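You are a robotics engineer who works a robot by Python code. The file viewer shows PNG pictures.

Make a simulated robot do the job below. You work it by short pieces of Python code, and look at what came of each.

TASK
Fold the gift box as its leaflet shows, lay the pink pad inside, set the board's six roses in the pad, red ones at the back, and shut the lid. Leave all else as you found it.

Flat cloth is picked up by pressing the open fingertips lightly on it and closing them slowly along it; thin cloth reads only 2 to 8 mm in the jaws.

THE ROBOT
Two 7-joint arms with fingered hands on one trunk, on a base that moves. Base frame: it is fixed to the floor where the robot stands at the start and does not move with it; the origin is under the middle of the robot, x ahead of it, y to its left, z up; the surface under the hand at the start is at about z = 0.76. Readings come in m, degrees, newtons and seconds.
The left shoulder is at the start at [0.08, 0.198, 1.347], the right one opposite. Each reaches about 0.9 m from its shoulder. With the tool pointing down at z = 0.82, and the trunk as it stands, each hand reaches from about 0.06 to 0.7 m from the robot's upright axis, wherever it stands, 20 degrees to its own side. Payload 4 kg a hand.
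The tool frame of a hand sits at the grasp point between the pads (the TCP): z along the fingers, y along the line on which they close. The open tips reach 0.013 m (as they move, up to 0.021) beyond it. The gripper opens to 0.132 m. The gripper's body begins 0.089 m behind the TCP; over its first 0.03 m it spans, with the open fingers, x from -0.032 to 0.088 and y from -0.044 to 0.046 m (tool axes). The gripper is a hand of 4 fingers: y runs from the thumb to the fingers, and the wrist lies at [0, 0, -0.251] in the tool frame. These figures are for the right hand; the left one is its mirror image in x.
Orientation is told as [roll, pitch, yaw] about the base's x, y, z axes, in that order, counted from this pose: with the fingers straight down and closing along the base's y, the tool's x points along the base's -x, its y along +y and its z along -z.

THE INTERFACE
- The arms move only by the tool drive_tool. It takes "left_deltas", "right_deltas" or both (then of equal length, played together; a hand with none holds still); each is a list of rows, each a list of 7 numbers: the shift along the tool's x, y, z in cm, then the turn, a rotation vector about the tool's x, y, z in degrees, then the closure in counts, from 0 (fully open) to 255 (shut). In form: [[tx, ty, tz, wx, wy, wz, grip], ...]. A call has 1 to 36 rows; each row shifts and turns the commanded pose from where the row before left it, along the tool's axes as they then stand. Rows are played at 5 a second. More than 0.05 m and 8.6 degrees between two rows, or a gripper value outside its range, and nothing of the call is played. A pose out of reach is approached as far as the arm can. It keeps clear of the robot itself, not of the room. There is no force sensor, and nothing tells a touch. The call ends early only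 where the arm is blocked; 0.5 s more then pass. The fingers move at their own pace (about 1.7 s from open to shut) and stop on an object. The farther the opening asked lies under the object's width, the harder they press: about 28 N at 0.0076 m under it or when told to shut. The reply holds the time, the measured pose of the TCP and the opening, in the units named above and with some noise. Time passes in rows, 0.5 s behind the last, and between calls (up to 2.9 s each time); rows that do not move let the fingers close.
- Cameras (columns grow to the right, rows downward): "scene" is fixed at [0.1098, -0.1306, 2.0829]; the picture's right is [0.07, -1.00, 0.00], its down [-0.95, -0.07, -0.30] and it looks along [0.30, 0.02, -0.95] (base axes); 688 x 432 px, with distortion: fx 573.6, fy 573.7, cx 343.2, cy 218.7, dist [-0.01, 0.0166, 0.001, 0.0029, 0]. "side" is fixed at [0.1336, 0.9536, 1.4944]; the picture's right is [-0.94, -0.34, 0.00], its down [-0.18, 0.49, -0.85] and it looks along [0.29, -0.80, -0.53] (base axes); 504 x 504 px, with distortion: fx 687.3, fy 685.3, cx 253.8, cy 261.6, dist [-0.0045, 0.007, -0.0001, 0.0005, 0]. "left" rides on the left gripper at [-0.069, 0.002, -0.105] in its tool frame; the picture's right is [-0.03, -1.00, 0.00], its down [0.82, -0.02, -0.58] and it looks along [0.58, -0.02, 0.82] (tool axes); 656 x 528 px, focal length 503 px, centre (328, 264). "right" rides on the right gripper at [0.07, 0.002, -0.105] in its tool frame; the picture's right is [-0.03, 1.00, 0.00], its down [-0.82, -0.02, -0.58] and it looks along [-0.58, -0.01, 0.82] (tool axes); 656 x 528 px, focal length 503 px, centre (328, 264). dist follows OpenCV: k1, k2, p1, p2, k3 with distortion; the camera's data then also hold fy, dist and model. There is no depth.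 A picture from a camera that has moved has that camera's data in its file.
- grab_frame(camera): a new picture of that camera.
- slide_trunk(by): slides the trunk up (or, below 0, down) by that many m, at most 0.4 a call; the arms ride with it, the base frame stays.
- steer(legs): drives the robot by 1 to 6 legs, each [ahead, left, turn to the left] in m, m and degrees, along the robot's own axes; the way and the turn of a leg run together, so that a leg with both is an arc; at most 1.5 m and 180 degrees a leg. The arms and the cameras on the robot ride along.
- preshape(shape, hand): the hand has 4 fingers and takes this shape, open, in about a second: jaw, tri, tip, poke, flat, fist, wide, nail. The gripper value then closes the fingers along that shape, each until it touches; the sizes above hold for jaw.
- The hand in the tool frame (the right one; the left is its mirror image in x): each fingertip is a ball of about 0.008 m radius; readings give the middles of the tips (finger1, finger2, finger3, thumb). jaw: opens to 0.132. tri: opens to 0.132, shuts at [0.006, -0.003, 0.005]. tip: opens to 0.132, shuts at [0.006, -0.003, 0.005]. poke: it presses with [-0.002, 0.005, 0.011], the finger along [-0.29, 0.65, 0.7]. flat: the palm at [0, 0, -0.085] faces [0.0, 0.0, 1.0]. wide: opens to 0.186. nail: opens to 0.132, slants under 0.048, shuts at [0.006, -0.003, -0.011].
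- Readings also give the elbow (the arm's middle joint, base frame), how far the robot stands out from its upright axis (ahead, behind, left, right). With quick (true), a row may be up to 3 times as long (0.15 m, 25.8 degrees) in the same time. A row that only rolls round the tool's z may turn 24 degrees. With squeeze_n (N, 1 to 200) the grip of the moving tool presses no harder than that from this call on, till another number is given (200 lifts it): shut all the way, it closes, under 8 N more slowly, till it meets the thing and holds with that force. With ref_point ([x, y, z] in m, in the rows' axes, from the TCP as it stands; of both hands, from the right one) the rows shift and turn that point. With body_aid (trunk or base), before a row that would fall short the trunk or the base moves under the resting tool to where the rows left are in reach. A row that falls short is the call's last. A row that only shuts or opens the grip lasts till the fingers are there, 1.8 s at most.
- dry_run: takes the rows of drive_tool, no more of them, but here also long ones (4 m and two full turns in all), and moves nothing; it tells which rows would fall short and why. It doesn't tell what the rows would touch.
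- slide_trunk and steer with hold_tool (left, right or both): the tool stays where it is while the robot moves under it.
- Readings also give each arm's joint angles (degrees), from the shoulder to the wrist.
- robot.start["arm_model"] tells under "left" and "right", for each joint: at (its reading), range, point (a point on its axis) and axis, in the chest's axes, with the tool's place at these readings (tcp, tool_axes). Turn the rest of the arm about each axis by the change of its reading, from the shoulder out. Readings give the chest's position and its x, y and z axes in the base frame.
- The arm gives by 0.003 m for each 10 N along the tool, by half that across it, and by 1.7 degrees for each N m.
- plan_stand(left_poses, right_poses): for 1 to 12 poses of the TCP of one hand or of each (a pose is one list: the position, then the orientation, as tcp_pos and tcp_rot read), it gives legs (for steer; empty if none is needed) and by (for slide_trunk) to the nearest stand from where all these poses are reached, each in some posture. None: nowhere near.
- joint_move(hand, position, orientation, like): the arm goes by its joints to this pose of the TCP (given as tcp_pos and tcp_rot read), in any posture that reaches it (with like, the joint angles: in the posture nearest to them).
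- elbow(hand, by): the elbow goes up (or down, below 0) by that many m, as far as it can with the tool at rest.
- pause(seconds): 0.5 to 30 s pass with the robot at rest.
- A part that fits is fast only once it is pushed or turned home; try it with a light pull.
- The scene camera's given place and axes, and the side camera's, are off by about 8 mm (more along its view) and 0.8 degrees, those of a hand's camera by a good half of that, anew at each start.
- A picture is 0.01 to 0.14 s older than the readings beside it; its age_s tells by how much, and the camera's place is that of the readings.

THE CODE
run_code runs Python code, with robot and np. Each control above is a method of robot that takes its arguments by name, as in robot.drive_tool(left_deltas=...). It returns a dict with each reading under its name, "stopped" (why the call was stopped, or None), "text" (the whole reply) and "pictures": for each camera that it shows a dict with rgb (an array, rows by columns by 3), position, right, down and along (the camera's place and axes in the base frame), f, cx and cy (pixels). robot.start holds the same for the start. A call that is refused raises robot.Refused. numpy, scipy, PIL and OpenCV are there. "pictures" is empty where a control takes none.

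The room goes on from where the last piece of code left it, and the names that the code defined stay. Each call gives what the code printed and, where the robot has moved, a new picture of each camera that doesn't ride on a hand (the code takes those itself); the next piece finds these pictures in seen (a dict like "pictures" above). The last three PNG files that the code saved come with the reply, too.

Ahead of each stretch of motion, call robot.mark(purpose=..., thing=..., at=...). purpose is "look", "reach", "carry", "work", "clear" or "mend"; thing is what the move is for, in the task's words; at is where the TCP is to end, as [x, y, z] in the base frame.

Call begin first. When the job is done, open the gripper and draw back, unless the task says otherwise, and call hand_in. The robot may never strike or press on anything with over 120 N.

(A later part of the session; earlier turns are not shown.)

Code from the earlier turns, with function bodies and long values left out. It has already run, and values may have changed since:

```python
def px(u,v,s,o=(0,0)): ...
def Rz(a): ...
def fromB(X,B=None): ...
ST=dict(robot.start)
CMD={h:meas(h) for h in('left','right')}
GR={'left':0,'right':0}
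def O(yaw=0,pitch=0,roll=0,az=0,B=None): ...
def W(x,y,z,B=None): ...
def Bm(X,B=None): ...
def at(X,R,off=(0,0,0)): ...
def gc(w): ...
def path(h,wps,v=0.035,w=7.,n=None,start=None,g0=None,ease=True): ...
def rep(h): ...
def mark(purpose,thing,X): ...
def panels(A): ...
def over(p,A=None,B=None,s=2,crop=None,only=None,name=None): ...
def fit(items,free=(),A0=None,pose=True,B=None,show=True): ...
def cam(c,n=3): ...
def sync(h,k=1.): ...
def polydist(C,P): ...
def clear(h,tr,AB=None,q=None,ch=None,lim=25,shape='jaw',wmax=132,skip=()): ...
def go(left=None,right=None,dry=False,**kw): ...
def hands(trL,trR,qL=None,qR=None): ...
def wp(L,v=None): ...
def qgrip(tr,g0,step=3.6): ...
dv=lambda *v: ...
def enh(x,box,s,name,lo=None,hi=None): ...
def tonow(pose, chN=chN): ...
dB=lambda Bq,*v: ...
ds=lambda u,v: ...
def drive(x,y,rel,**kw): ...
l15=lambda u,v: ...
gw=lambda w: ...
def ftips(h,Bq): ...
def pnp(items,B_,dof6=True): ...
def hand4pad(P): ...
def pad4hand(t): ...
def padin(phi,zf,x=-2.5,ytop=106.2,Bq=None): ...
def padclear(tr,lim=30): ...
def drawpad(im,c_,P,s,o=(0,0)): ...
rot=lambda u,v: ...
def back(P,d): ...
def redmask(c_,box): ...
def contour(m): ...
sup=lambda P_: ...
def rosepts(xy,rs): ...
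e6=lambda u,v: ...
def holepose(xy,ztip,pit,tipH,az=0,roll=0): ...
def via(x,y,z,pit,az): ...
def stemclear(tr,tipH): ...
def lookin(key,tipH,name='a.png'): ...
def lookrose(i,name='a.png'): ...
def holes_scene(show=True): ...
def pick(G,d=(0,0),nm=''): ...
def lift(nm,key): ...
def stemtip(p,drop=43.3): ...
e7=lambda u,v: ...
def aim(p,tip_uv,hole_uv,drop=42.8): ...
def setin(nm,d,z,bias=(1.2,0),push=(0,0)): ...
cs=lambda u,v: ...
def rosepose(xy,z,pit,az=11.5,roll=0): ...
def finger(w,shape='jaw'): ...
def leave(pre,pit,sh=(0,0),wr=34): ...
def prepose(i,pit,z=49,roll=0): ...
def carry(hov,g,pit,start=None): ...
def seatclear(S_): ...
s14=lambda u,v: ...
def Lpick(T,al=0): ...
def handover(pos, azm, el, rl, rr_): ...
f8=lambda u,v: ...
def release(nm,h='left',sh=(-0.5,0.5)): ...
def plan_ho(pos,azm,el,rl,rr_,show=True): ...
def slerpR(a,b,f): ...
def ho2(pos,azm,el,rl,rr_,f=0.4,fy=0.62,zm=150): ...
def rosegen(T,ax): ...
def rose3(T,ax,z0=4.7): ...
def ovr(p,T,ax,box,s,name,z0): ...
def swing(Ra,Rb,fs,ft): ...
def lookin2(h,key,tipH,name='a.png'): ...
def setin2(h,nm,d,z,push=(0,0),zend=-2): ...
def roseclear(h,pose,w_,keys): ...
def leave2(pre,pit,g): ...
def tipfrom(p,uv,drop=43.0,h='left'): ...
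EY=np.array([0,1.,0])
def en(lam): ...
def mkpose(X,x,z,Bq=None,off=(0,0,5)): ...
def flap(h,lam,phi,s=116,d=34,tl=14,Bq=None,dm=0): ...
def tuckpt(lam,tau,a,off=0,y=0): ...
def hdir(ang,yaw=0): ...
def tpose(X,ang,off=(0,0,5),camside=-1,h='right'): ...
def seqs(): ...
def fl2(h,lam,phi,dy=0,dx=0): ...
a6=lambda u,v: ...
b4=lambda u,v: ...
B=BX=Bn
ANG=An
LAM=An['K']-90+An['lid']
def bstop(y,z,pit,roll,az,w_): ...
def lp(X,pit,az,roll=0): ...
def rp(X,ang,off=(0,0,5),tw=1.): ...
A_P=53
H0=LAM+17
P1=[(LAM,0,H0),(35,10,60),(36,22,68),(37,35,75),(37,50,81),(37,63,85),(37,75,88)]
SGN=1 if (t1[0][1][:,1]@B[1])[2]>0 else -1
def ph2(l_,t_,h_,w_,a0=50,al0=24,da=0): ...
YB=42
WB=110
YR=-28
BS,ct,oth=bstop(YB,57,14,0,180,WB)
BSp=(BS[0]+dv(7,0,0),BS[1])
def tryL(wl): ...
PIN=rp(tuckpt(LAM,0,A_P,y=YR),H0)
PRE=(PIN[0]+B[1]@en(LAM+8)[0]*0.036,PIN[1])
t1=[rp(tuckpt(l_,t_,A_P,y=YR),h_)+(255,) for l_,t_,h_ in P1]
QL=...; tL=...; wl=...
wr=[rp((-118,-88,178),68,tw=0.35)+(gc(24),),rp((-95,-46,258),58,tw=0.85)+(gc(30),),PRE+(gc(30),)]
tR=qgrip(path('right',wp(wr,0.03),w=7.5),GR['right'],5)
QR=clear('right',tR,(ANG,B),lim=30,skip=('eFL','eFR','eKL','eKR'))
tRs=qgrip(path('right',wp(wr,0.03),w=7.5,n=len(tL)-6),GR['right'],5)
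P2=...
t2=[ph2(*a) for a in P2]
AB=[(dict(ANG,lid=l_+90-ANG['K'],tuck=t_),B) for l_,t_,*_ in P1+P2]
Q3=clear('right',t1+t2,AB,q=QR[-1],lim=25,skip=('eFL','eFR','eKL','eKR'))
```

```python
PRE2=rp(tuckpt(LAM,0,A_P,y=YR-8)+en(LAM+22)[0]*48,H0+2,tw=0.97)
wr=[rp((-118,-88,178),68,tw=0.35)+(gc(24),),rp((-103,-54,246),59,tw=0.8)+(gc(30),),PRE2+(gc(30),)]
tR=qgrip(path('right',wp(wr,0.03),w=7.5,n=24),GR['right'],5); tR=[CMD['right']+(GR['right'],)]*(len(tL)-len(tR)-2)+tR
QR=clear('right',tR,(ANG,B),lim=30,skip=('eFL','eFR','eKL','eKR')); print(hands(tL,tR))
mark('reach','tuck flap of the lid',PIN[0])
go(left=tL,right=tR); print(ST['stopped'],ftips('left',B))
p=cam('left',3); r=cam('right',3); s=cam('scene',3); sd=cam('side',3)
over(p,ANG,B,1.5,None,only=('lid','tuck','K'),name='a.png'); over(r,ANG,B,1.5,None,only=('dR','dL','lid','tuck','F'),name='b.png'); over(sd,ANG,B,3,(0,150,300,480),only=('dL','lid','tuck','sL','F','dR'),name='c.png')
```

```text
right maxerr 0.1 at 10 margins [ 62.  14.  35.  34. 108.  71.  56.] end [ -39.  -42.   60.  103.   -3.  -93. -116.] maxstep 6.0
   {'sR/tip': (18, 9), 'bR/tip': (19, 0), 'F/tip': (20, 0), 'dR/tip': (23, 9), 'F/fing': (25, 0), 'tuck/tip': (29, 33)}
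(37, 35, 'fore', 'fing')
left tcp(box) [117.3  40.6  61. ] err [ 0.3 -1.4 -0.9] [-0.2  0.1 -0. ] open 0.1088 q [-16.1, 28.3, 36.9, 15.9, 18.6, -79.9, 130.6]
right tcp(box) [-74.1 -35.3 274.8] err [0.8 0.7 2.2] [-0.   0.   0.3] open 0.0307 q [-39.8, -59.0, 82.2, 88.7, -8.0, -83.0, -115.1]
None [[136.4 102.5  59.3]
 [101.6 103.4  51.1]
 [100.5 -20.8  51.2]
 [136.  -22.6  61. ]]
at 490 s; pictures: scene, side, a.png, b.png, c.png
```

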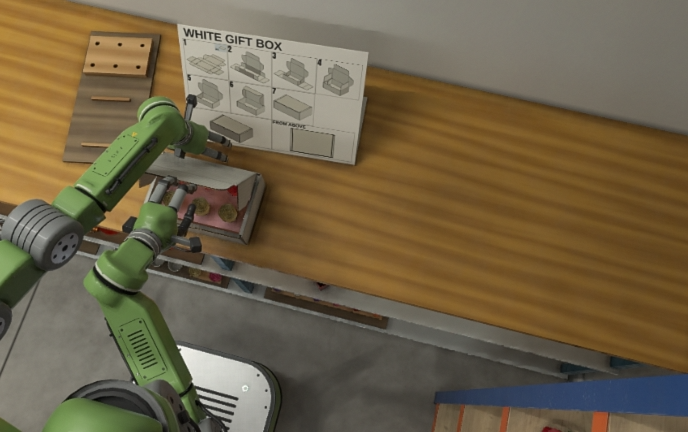

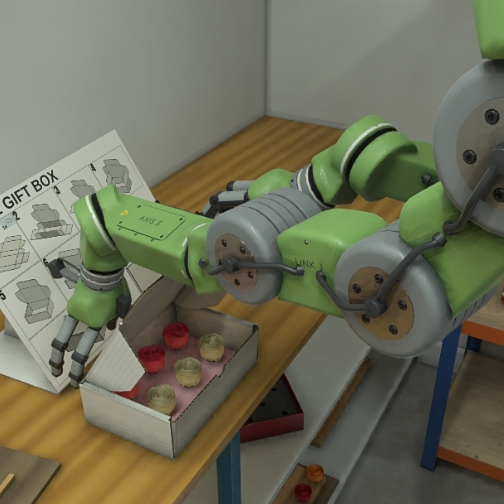

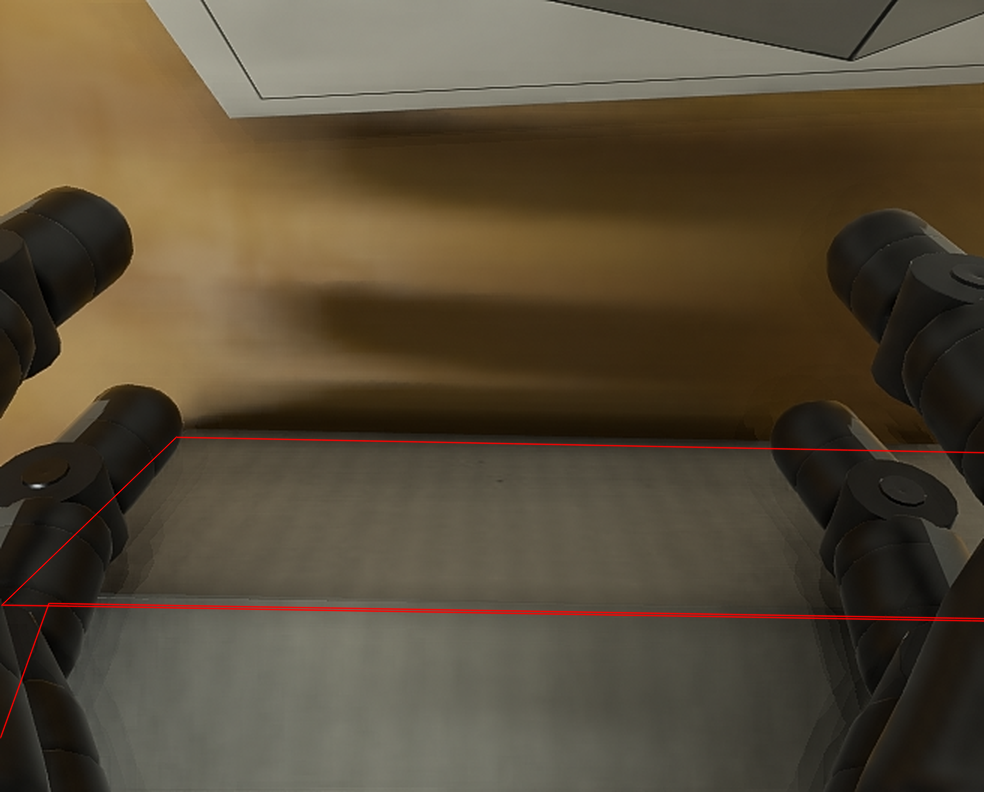

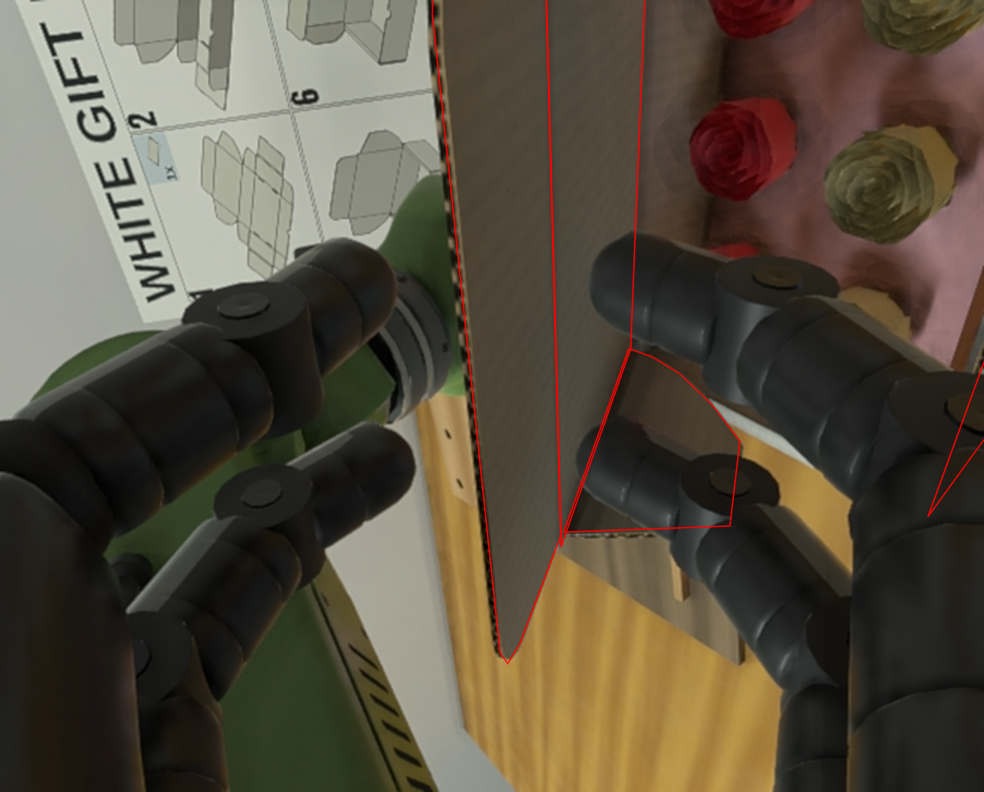

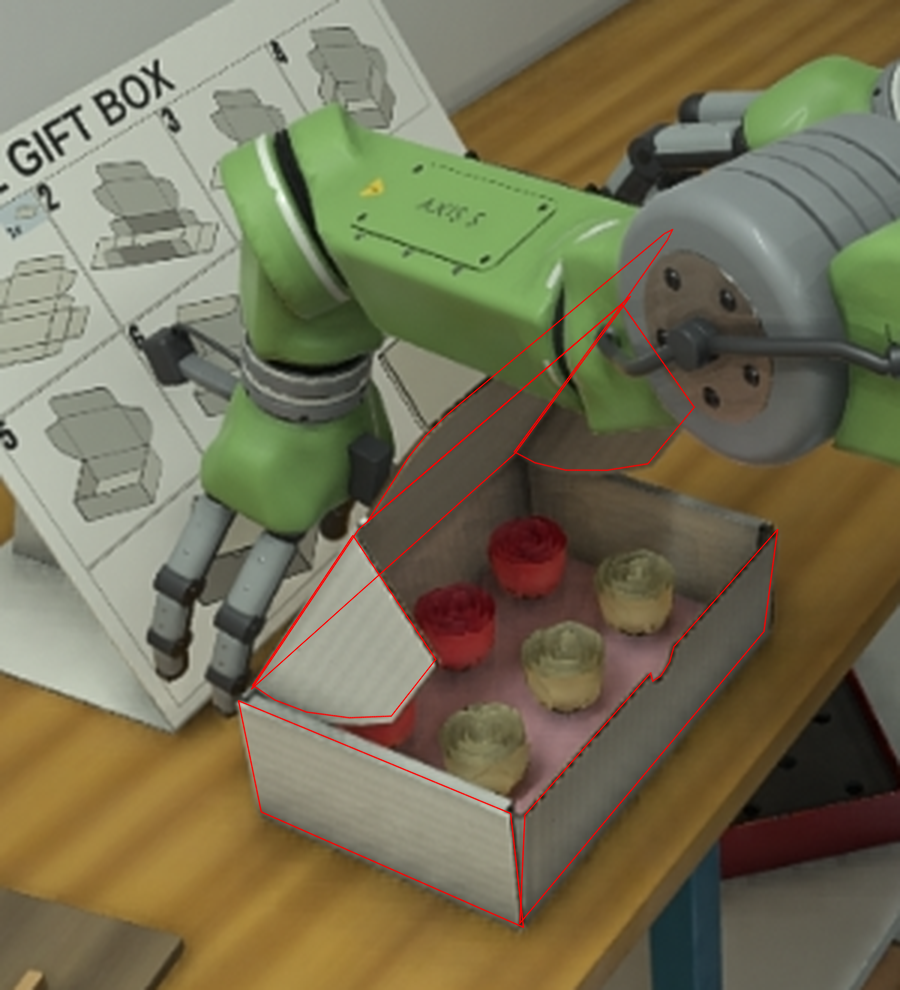

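```python
sync('left'); sync('right')
Pm=(PIN[0]+B[1]@en(LAM+8)[0]*0.022,PIN[1])
tR=path('right',wp([Pm+(gc(30),),PIN+(gc(30),)],0.012)); tL=path('left',wp([(BS[0]+dv(0.3,-2,0),BS[1],GR['left'])],0.003),n=4)
print(hands(tL,tR)); go(left=tL,right=tR)
go(right=[CMD['right']+(255,)],squeeze_n=14); print(ST['right_fingertips'])
p=cam('left',2); r=cam('right',3); sd=cam('side',3)
over(r,ANG,B,1.5,None,only=('dR','dL','lid','tuck','F'),name='b.png'); over(p,ANG,B,1.5,None,only=('lid','tuck','K'),name='a.png')
go(right=t1[1:]+t2,dry=True)
```

```text
(16, 4, 'fore', 'fing')
left tcp(box) [109.6  41.6  63. ] err [-0.6  1.6  1.1] [-0.2  0.1 -0.1] open 0.1088 q [-16.3, 25.2, 41.0, 14.8, 18.5, -79.7, 130.7]
right tcp(box) [-35.7 -29.2 244.2] err [-0.2 -1.2 -1. ] [ 0.  -0.1  0.1] open 0.0307 q [-35.5, -48.1, 78.7, 78.7, -5.6, -79.7, -121.8]
right tcp(box) [-35.8 -29.2 243.9] err [-0.3 -1.2 -1.3] [-0.1 -0.1  0.1] open 0.0019 q [-35.5, -48.1, 78.7, 78.7, -5.6, -79.7, -121.8]
[[0.0187, 0.0066, 0.0062], [-0.0176, 0.0071, 0.0048], [-0.0178, -0.0109, 0.0046], [0.0186, -0.0097, 0.0051]]
dry 16 every row is in reach
right fingertips at the last pose, as now bent (base frame): [[0.426, 0.211, 0.814], [0.431, 0.247, 0.815], [0.441, 0.245, 0.829], [0.435, 0.209, 0.828]]
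at 494 s; pictures: scene, side, b.png, a.png
```

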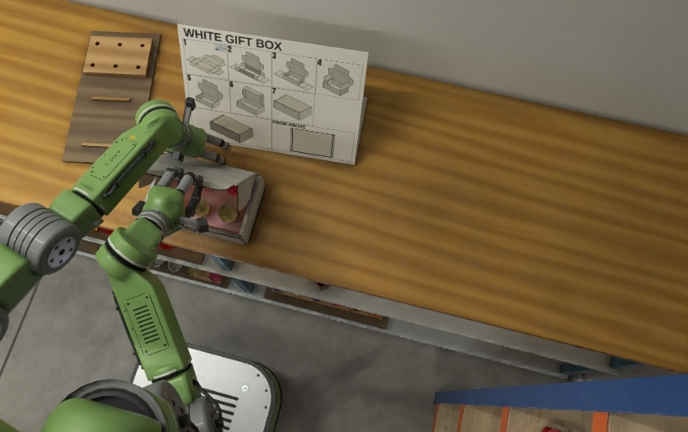

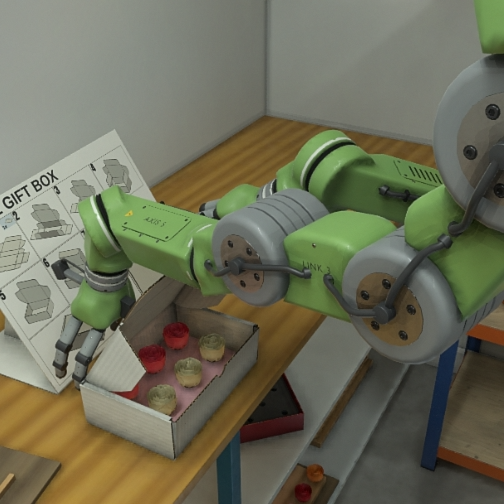

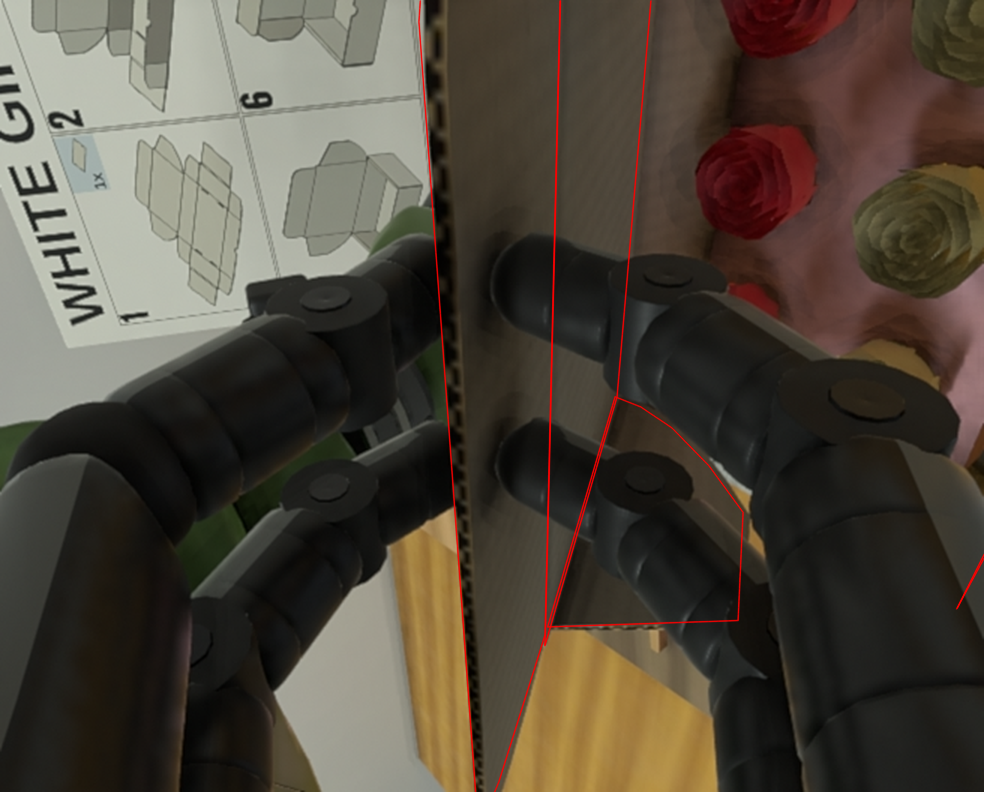

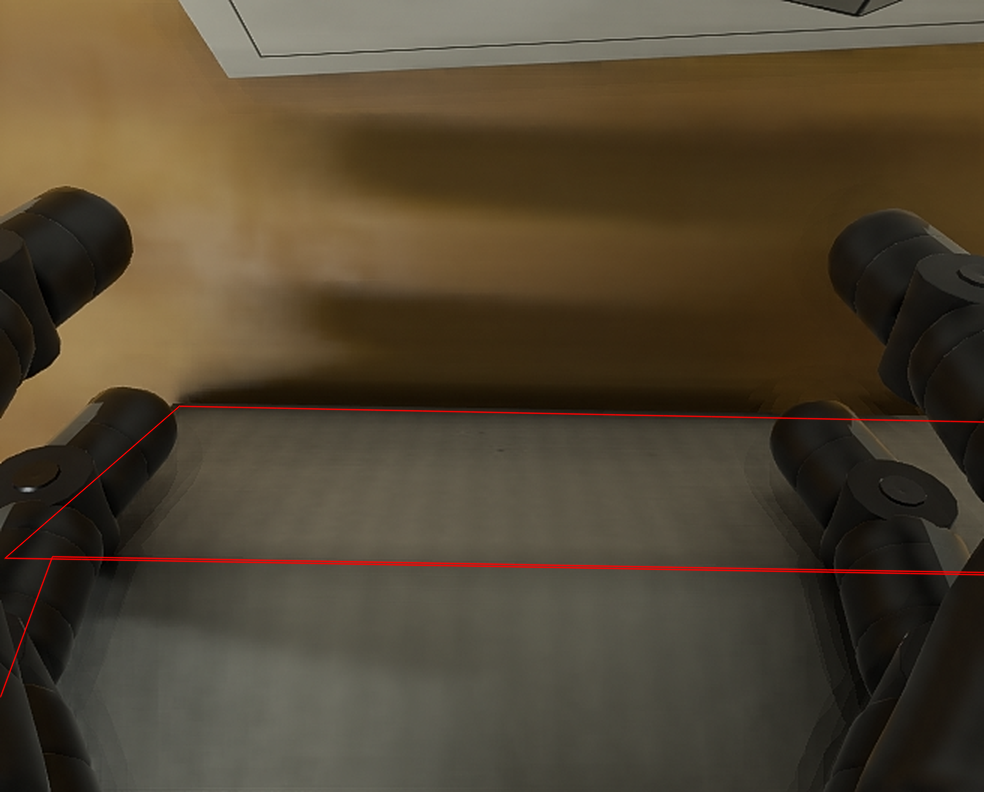

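```python
HG=np.array([77.3,0,72.7]); sync('right',0.7)
K1=np.array([(LAM,0,H0),(35,10,60),(36,22,68),(37,35,75),(37,50,81),(37,63,85),(37,75,88)],float)
ts=[2,6,11,17,24,32,40,48,56,63,69,73,75]
t1=[rp(tuckpt(np.interp(t_,K1[:,1],K1[:,0]),t_,A_P-0.8,y=YR-0.8),np.interp(t_,K1[:,1],K1[:,2]))+(255,) for t_ in ts]
mark('work','tuck flap of the lid',t1[-1][0])
go(right=t1); print(ST['stopped'],ST['right_fingertips']); rep('left')
def AA(l_,t_): return dict(ANG,K=88.5,lid=l_+1.5,tuck=t_)
def look3(l_,t_):
    global p,r,s,sd
    r=cam('right',3); s=cam('scene',3); sd=cam('side',3); A_=AA(l_,t_)
    over(r,A_,B,1.5,None,only=('dR','dL','lid','tuck','F'),name='a.png'); over(s,A_,B,5,(110,120,310,270),only=('dR','lid','tuck','sR','F'),name='b.png'); over(sd,A_,B,3,(30,200,300,480),only=('dL','lid','tuck','sL','F','dR'),name='c.png')
look3(37,75)
```

```text
right tcp(box) [-68.3 -30.  175.7] err [-2.5 -1.2  3.4] [-0.3 -0.7  0.1] open 0.0018 q [-48.7, -37.6, 37.0, 79.1, -83.3, -56.8, -61.0]
None [[0.0182, 0.0046, 0.004], [-0.0189, 0.0056, 0.0053], [-0.0179, -0.0078, 0.0041], [0.0193, -0.0079, 0.0044]]
left tcp(box) [111.5  41.6  64.9] err [1.2 1.6 3. ] [-0.1 -0.   0.3] open 0.1096 q [-16.2, 26.2, 40.1, 14.4, 18.4, -79.6, 130.8]
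at 497 s; pictures: scene, side, a.png, b.png, c.png
```

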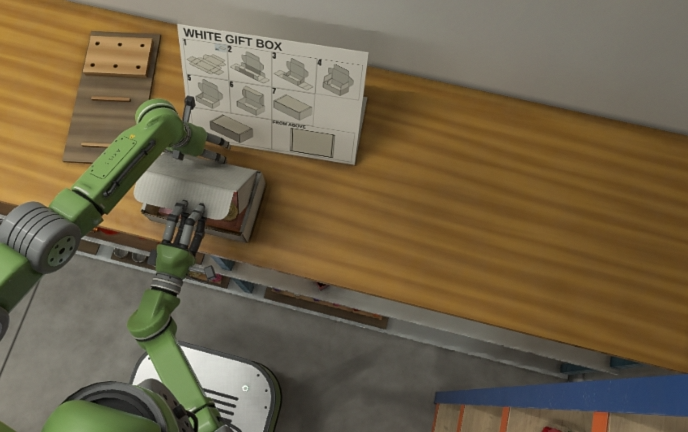

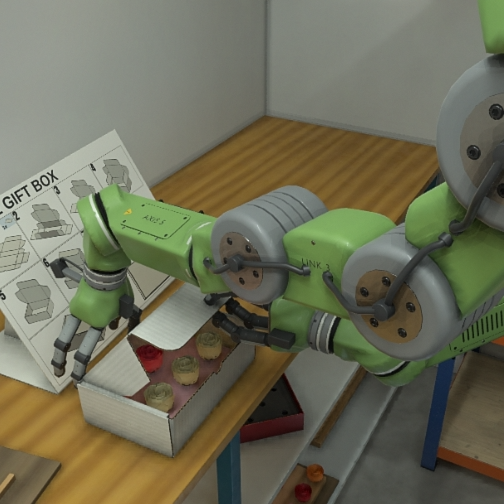

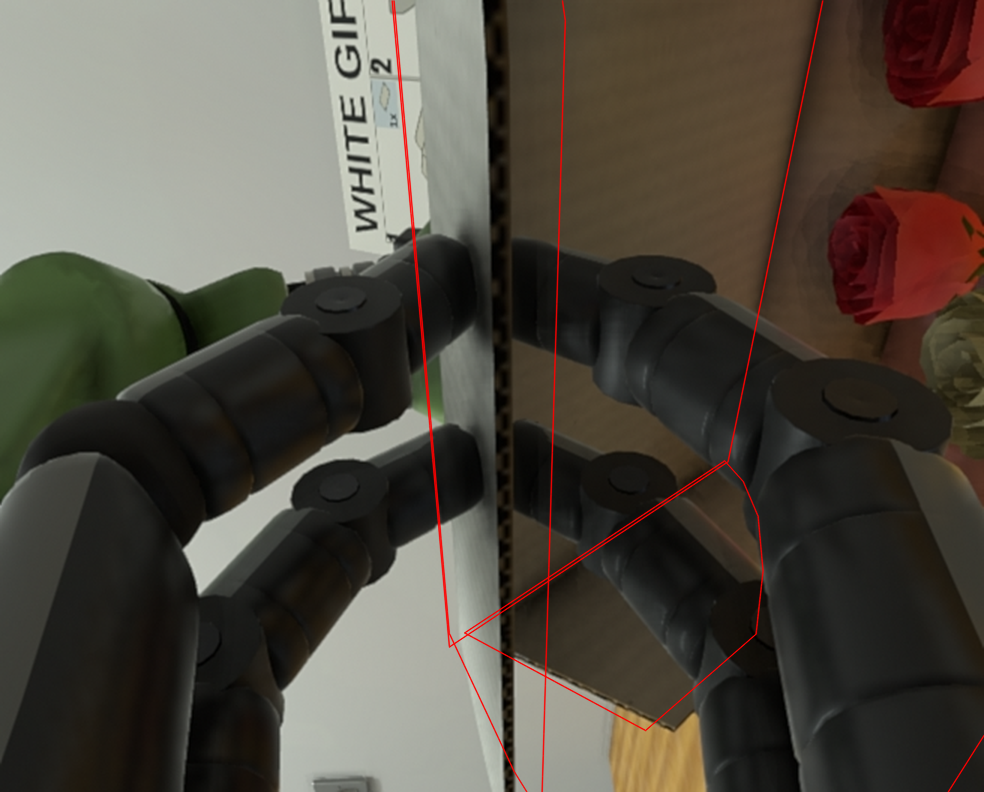

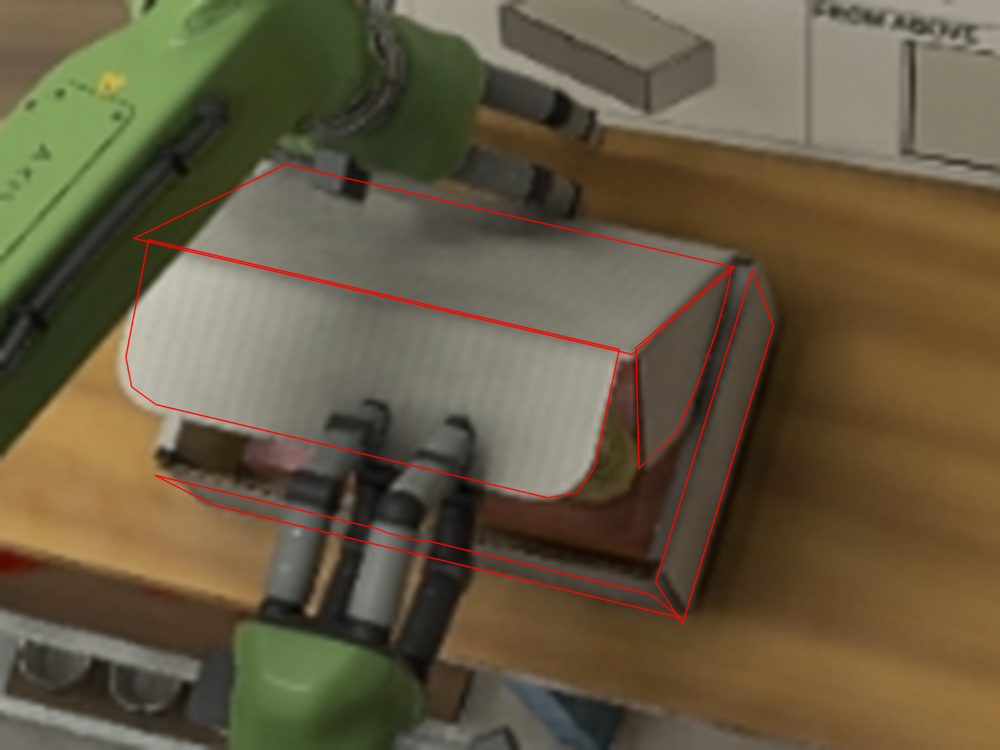

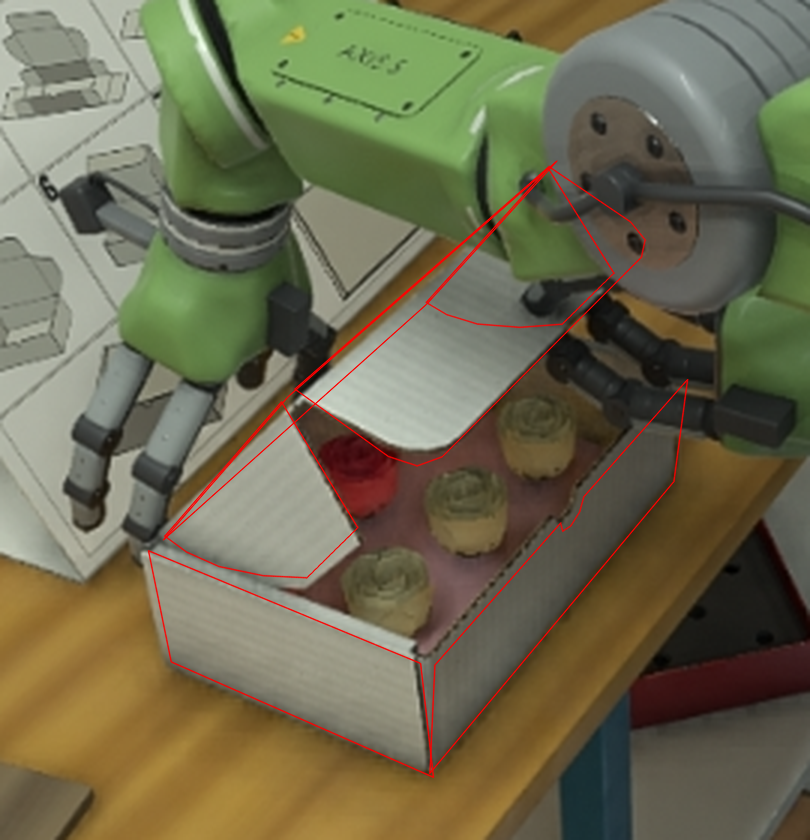

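```python
enh(s,(120,150,280,260),6,'a.png'); enh(sd,(60,280,270,470),5,'b.png'); enh(r,(0,0,656,528),2,'c.png',lo=0,hi=150)
```

```text
at 497 s; pictures: a.png, b.png, c.png
```

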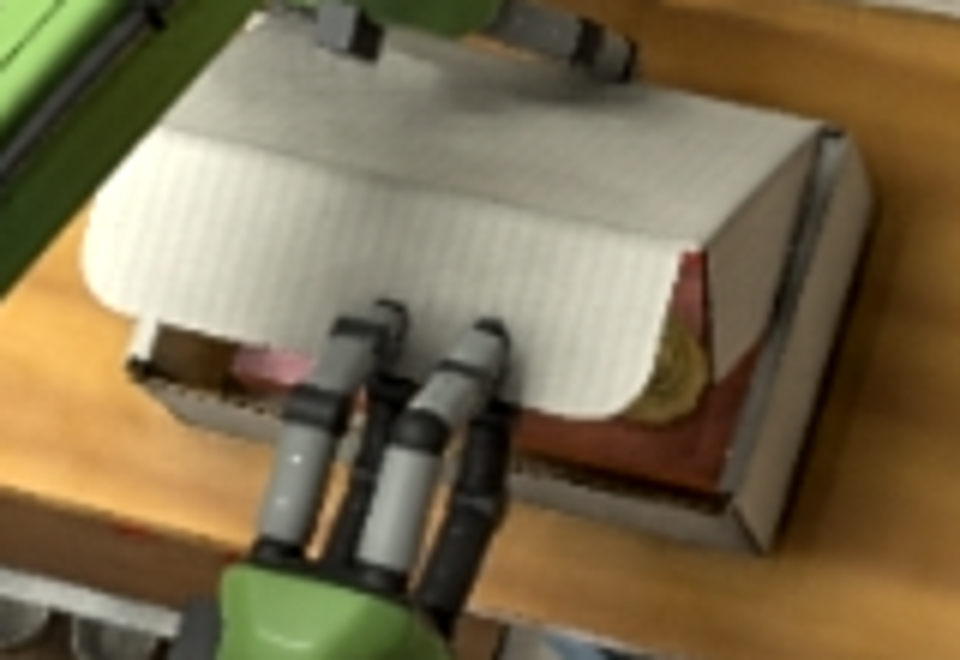

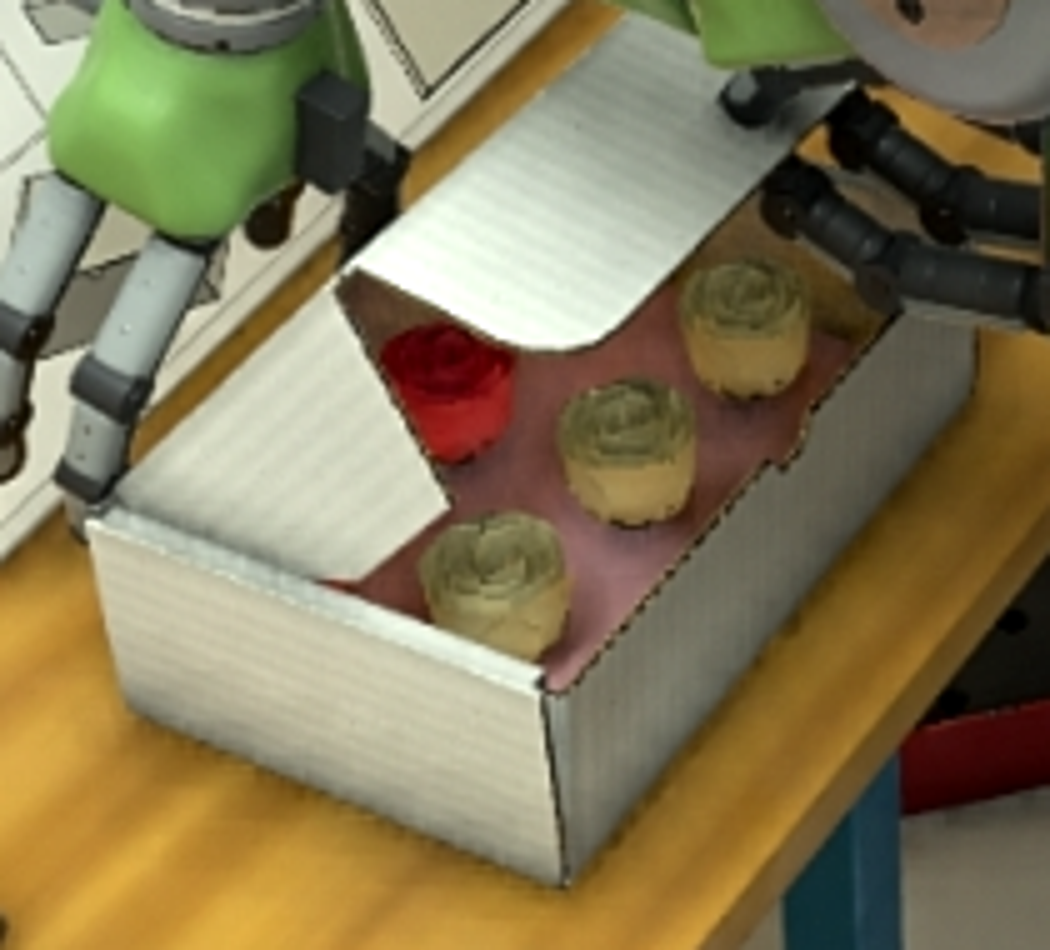

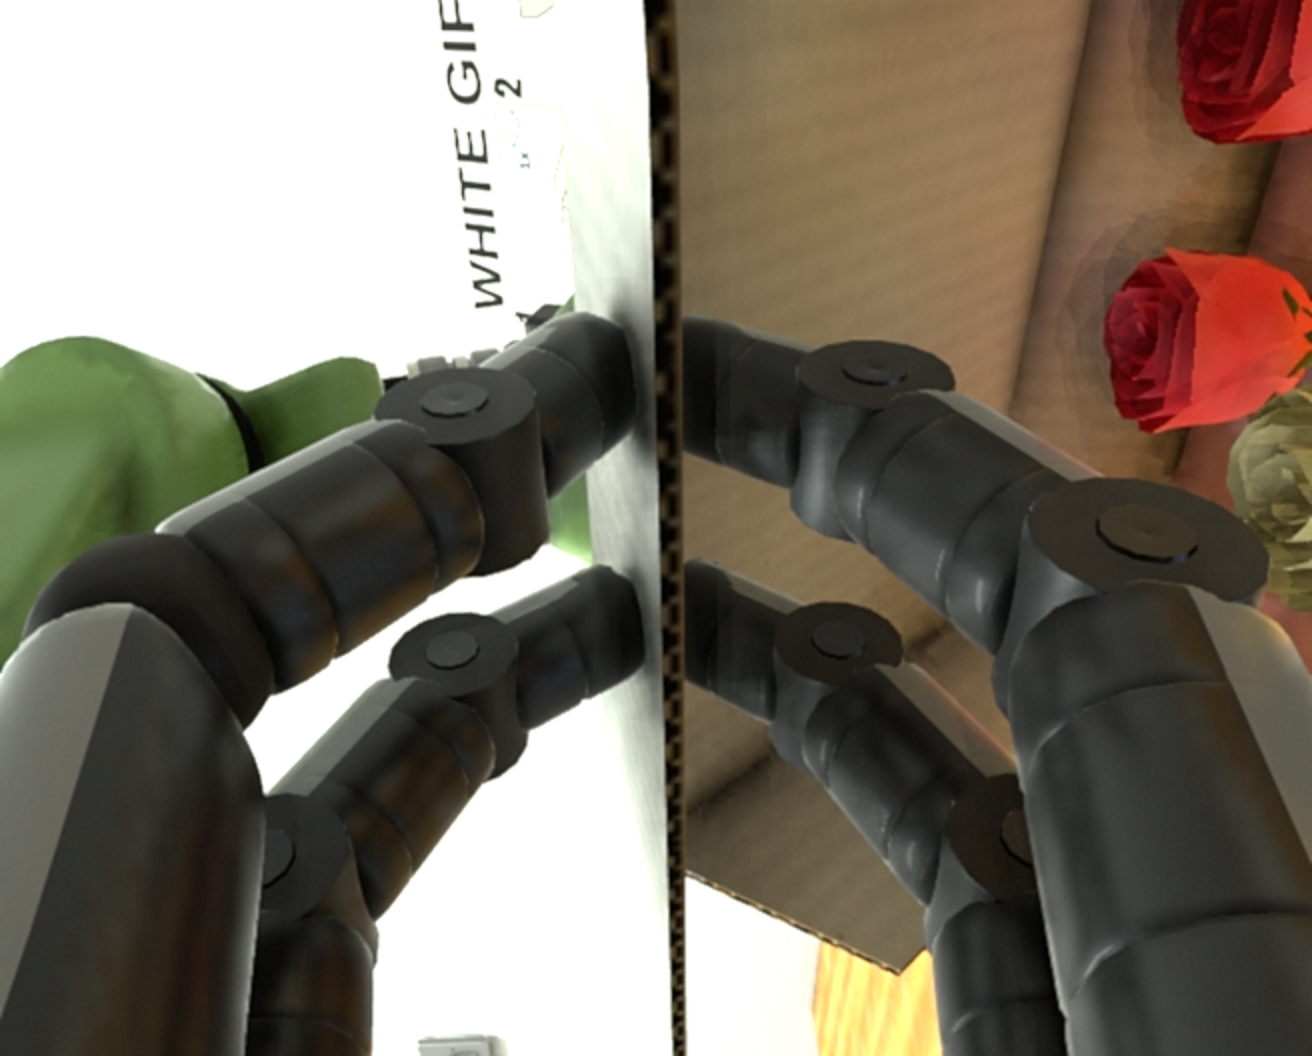

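```python
a6=lambda u,v:px(u,v,6,(120,150)); b5=lambda u,v:px(u,v,5,(60,280)); c2=lambda u,v:px(u,v,2,(0,0))
items=[(s,a6(713,385),'dR',5),(s,a6(700,247),'lid',3),(s,a6(822,122),'lid',0),(s,a6(200,333),'tuck',(4,5)),(s,a6(540,413),'tuck',(4,5)),(s,a6(400,187),'lid',(2,3)),(s,a6(728,513),'F',8),(s,a6(768,553),'F',0),(s,a6(600,484),'F',(7,8)),(s,a6(135,372),'F',2),
(sd,b5(450,508),'dL',5),(sd,b5(356,585),'dL',4),(sd,b5(343,272),'lid',2),(sd,b5(112,497),'lid',1),(sd,b5(700,243),'tuck',(4,5)),(sd,b5(565,883),'F',1),(sd,b5(555,694),'F',2),(sd,b5(770,462),'F',3),(sd,b5(808,416),'F',7),(sd,b5(130,706),'K',2 if False else 1),
(r,c2(662,50),'tuck',(4,5)),(r,c2(678,900),'tuck',(4,5)),(r,c2(900,972),'dL',5),(r,c2(1085,30),'lid',(0,1)),(r,c2(1020,380),'lid',(0,1)),(r,c2(590,520),'lid',(2,3))]
Bn,An=fit(items,('F','K','lid','tuck','dL','dR'),AA(40,62),B=B); print(Bm(Bn[0],B),'lam',An['K']-90+An['lid']); Pq=panels(An); print(Pq['lid'].round(1),Pq['F'][2].round(1),Pq['tuck'][4].round(1))
print(ftips('right',Bn),ftips('left',Bn),ST['chest position'])
over(sd,An,Bn,5,(60,280,270,470),only=('dL','lid','tuck','sL','F'),name='b.png')
```

```text
pose [0.5336 0.2432 0.7624] -7.9 in B0 [  7.3 566.9   0. ] {'F': np.float64(86.1), 'K': np.float64(87.9), 'lid': np.float64(42.2), 'tuck': np.float64(60.2), 'dL': np.float64(87.4), 'dR': np.float64(88.0)} res [0.4 1.  1.  0.6 0.1 0.1 0.1 0.8 0.1 0.9 1.9 2.2 1.6 0.3 1.1 0.5 1.1 0.9
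 0.8 1.9 0.1 0.3 4.8 1.1 2.9 2.3]
[ 3.2 -0.3  0. ] lam 40.14896374811743
[[  78.1 -111.    72.6]
 [  78.1  111.    72.6]
 [ -18.   111.   186.5]
 [ -18.  -111.   186.5]] [-80.2 118.5  73.1] [-84.1  88.  174.1]
[[-68.1 -47.2 171.1]
 [-66.5 -10.1 169.9]
 [-67.4 -11.  183.3]
 [-67.5 -48.2 183.6]] [[128.2 102.6  63.4]
 [ 92.7 103.7  55.9]
 [ 92.8 -22.3  56.1]
 [127.  -22.6  64.8]] [-0.0094, 0.3269, 1.3416]
at 497 s; pictures: b.png
```

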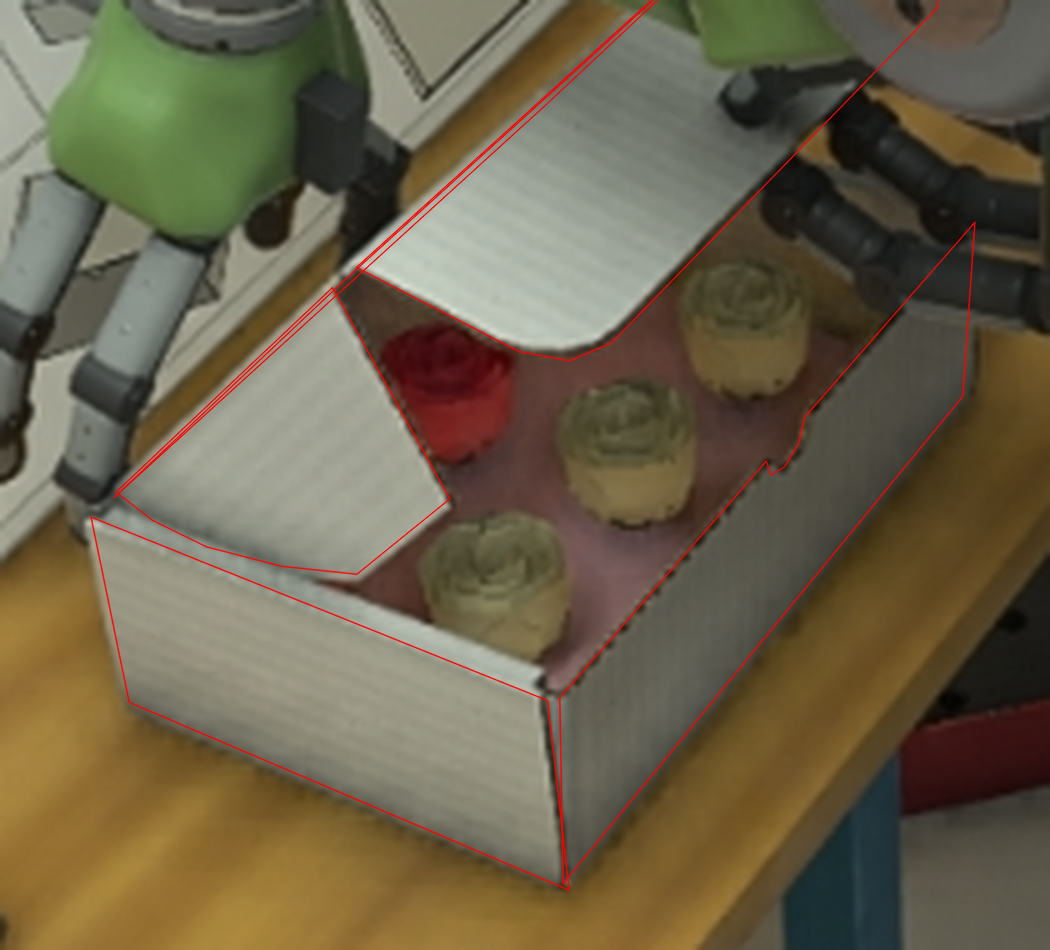

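```python
B=BX=Bn; ANG=An; HG=np.array([77.6,0,72.7]); YR=-29.5
sync('right',0.5)
def ph3(l_,t_,h_,w_,off=-7.6,a0=49.3,al0=12,da=0,dx=0):
    a=a0-7.2*np.radians(l_+t_-h_-al0)+da; hw=max(w_/2+8,6.6) if w_>0 else 6.6
    return rp(tuckpt(l_,t_,a,off,y=YR)+[dx,0,0],h_,(0,SGN*hw,4.5))+(gc(w_) if w_>0 else 255,)
P3=[(40.2,63,89,0,-6.2),(40.5,68,89.5,0,-6.5),(41,73,89.5,0,-6.8),(41.5,77.5,89,0,-7),(42,80,86.5,14,-7.5),(43.5,83,81,29,-7.6),(45.5,86,74,44,-7.6),(48,90,67,56,-7.6),(51,95,61,56,-7.6),(54,100,56.5,56,-7.6),(56.5,104,54,56,-7.6),(57.5,106,53,56,-7.6)]
t3=[ph3(*a) for a in P3]; print((t3[0][0]-CMD['right'][0])@B[1]*1000)
AB=[(AA(l_,t_),B) for l_,t_,*_ in P3]
Q3=clear('right',t3,AB,lim=25,skip=('eFL','eFR','eKL','eKR')); print(hands([CMD['left']+(GR['left'],)],t3))
go(right=t3,squeeze_n=6); print(ST['stopped'],ftips('right',B)); rep('left')
look3(57.5,106)
```

```text
[-1.7392908  -1.16102748  0.81840837]
right maxerr 0.1 at 11 margins [ 59.  19.  37.  68.  77. 107.  67.] end [ -42.  -47.   58.   74.  -28.  -57. -105.] maxstep 12.0
   {'tuck/tip': (-3, 3), 'tuck/fing': (5, 3), 'F/tip': (8, 7), 'F/fing': (20, 6), 'lid/fing': (21, 11), 'lid/tip': (22, 11)}
(96, 3, 'body', 'tip')
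right tcp(box) [-89.2 -28.4  93.2] err [ 1.9  1.1 -0.3] [ 0.2 -0.4  0.1] open 0.0518 q [-43.0, -47.3, 57.4, 74.9, -29.3, -57.6, -103.9]
None [[-104.2  -46.4   64.2]
 [-104.2  -10.1   64.3]
 [ -63.1  -11.1  121.2]
 [ -65.   -47.8  116.8]]
left tcp(box) [108.8  40.6  64.8] err [1.3 1.5 2.9] [-0.3  0.1  0.3] open 0.1105 q [-16.1, 25.9, 40.5, 14.5, 18.7, -79.7, 130.8]
at 500 s; pictures: scene, side, a.png, b.png, c.png
```

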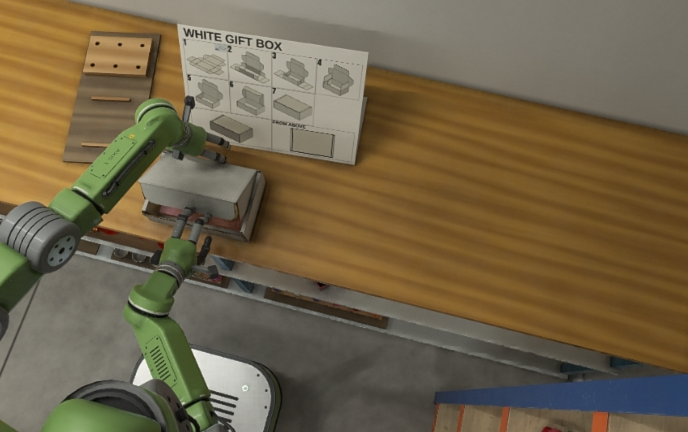

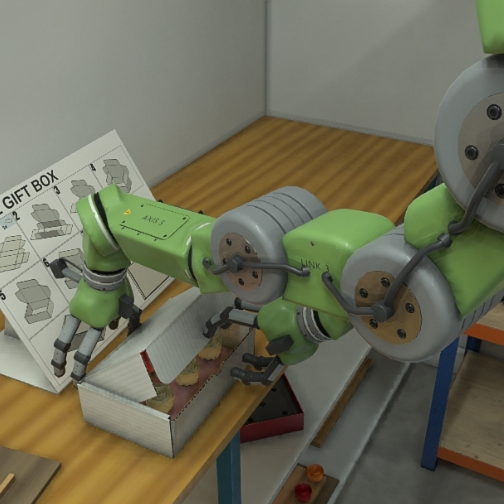

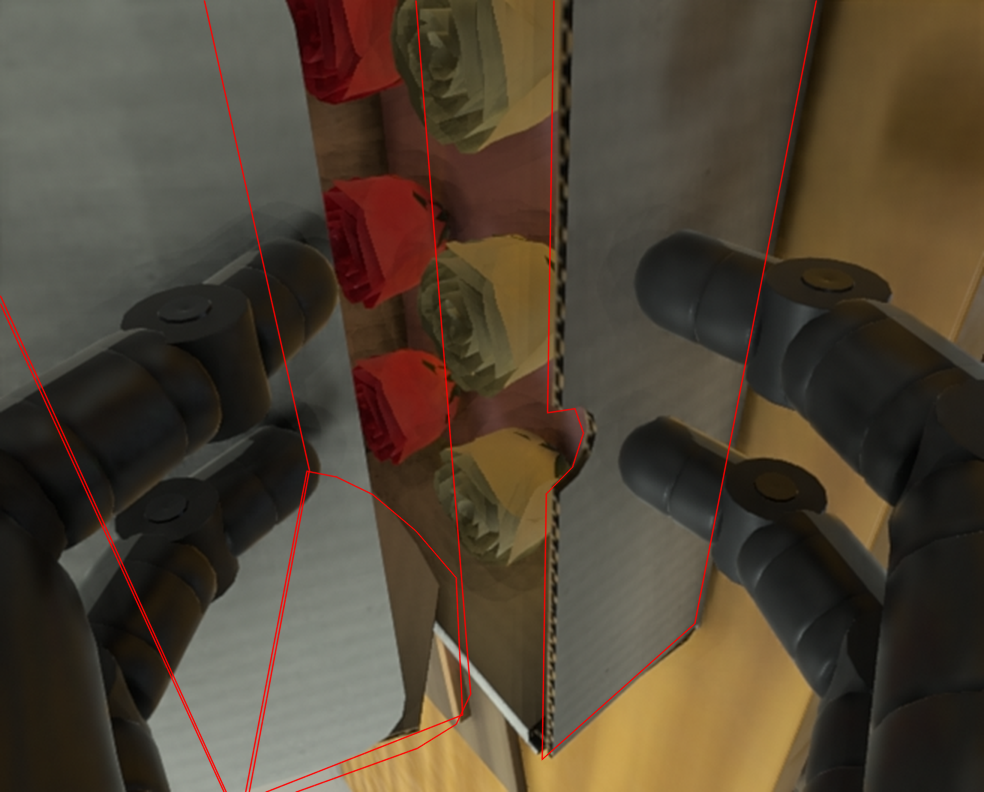

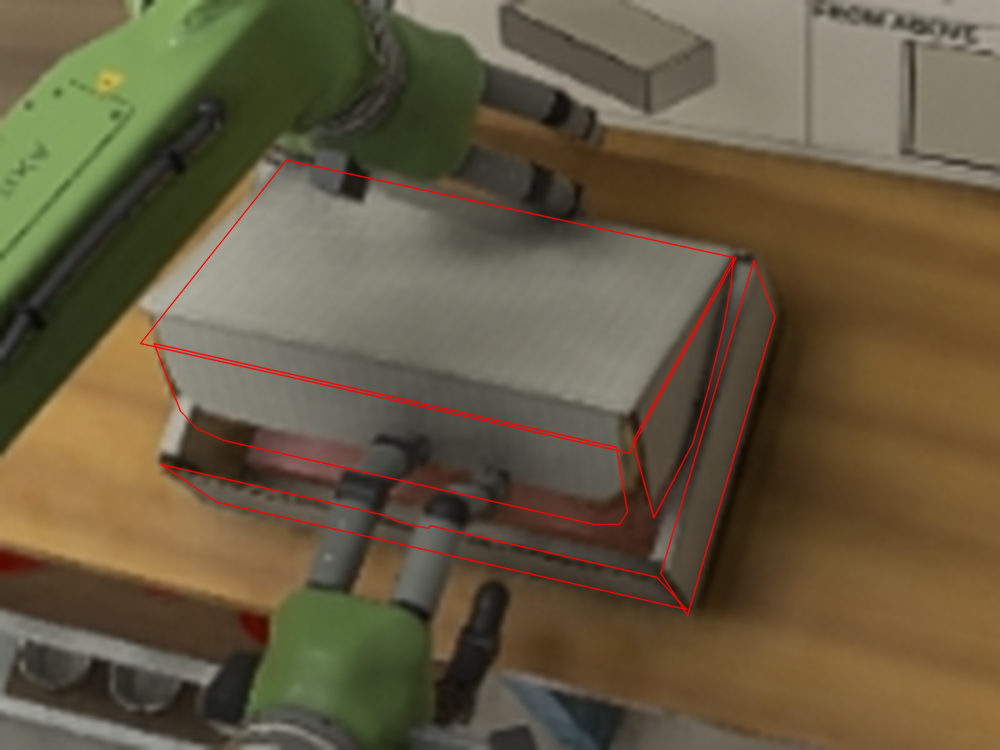

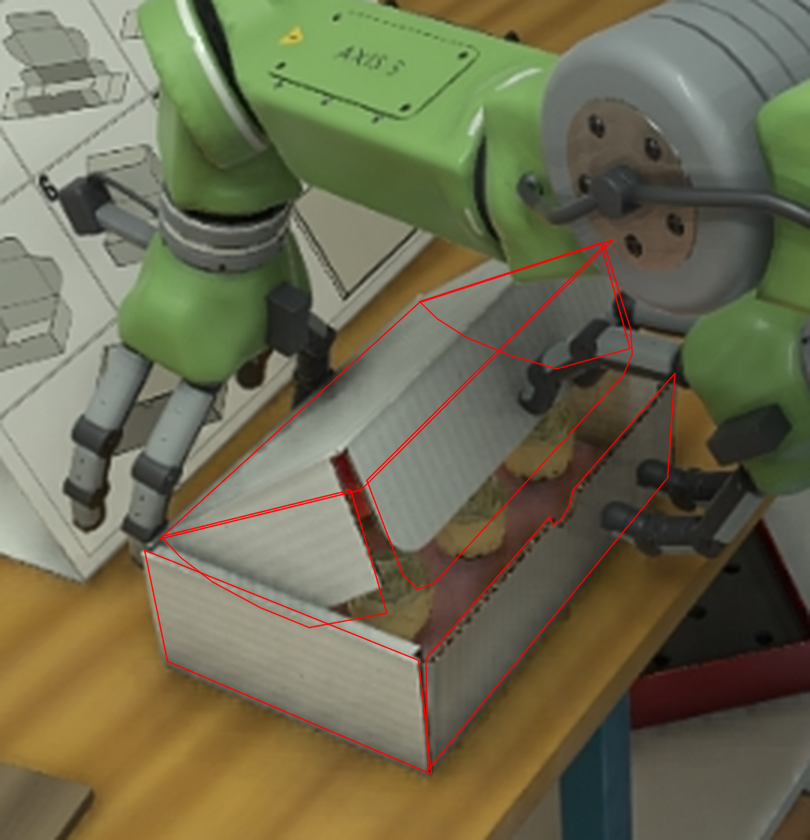

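```python
enh(s,(120,150,280,260),6,'a.png'); enh(sd,(60,280,270,470),5,'b.png'); enh(r,(0,0,656,528),2,'c.png',lo=0,hi=150)
```

```text
at 500 s; pictures: a.png, b.png, c.png
```

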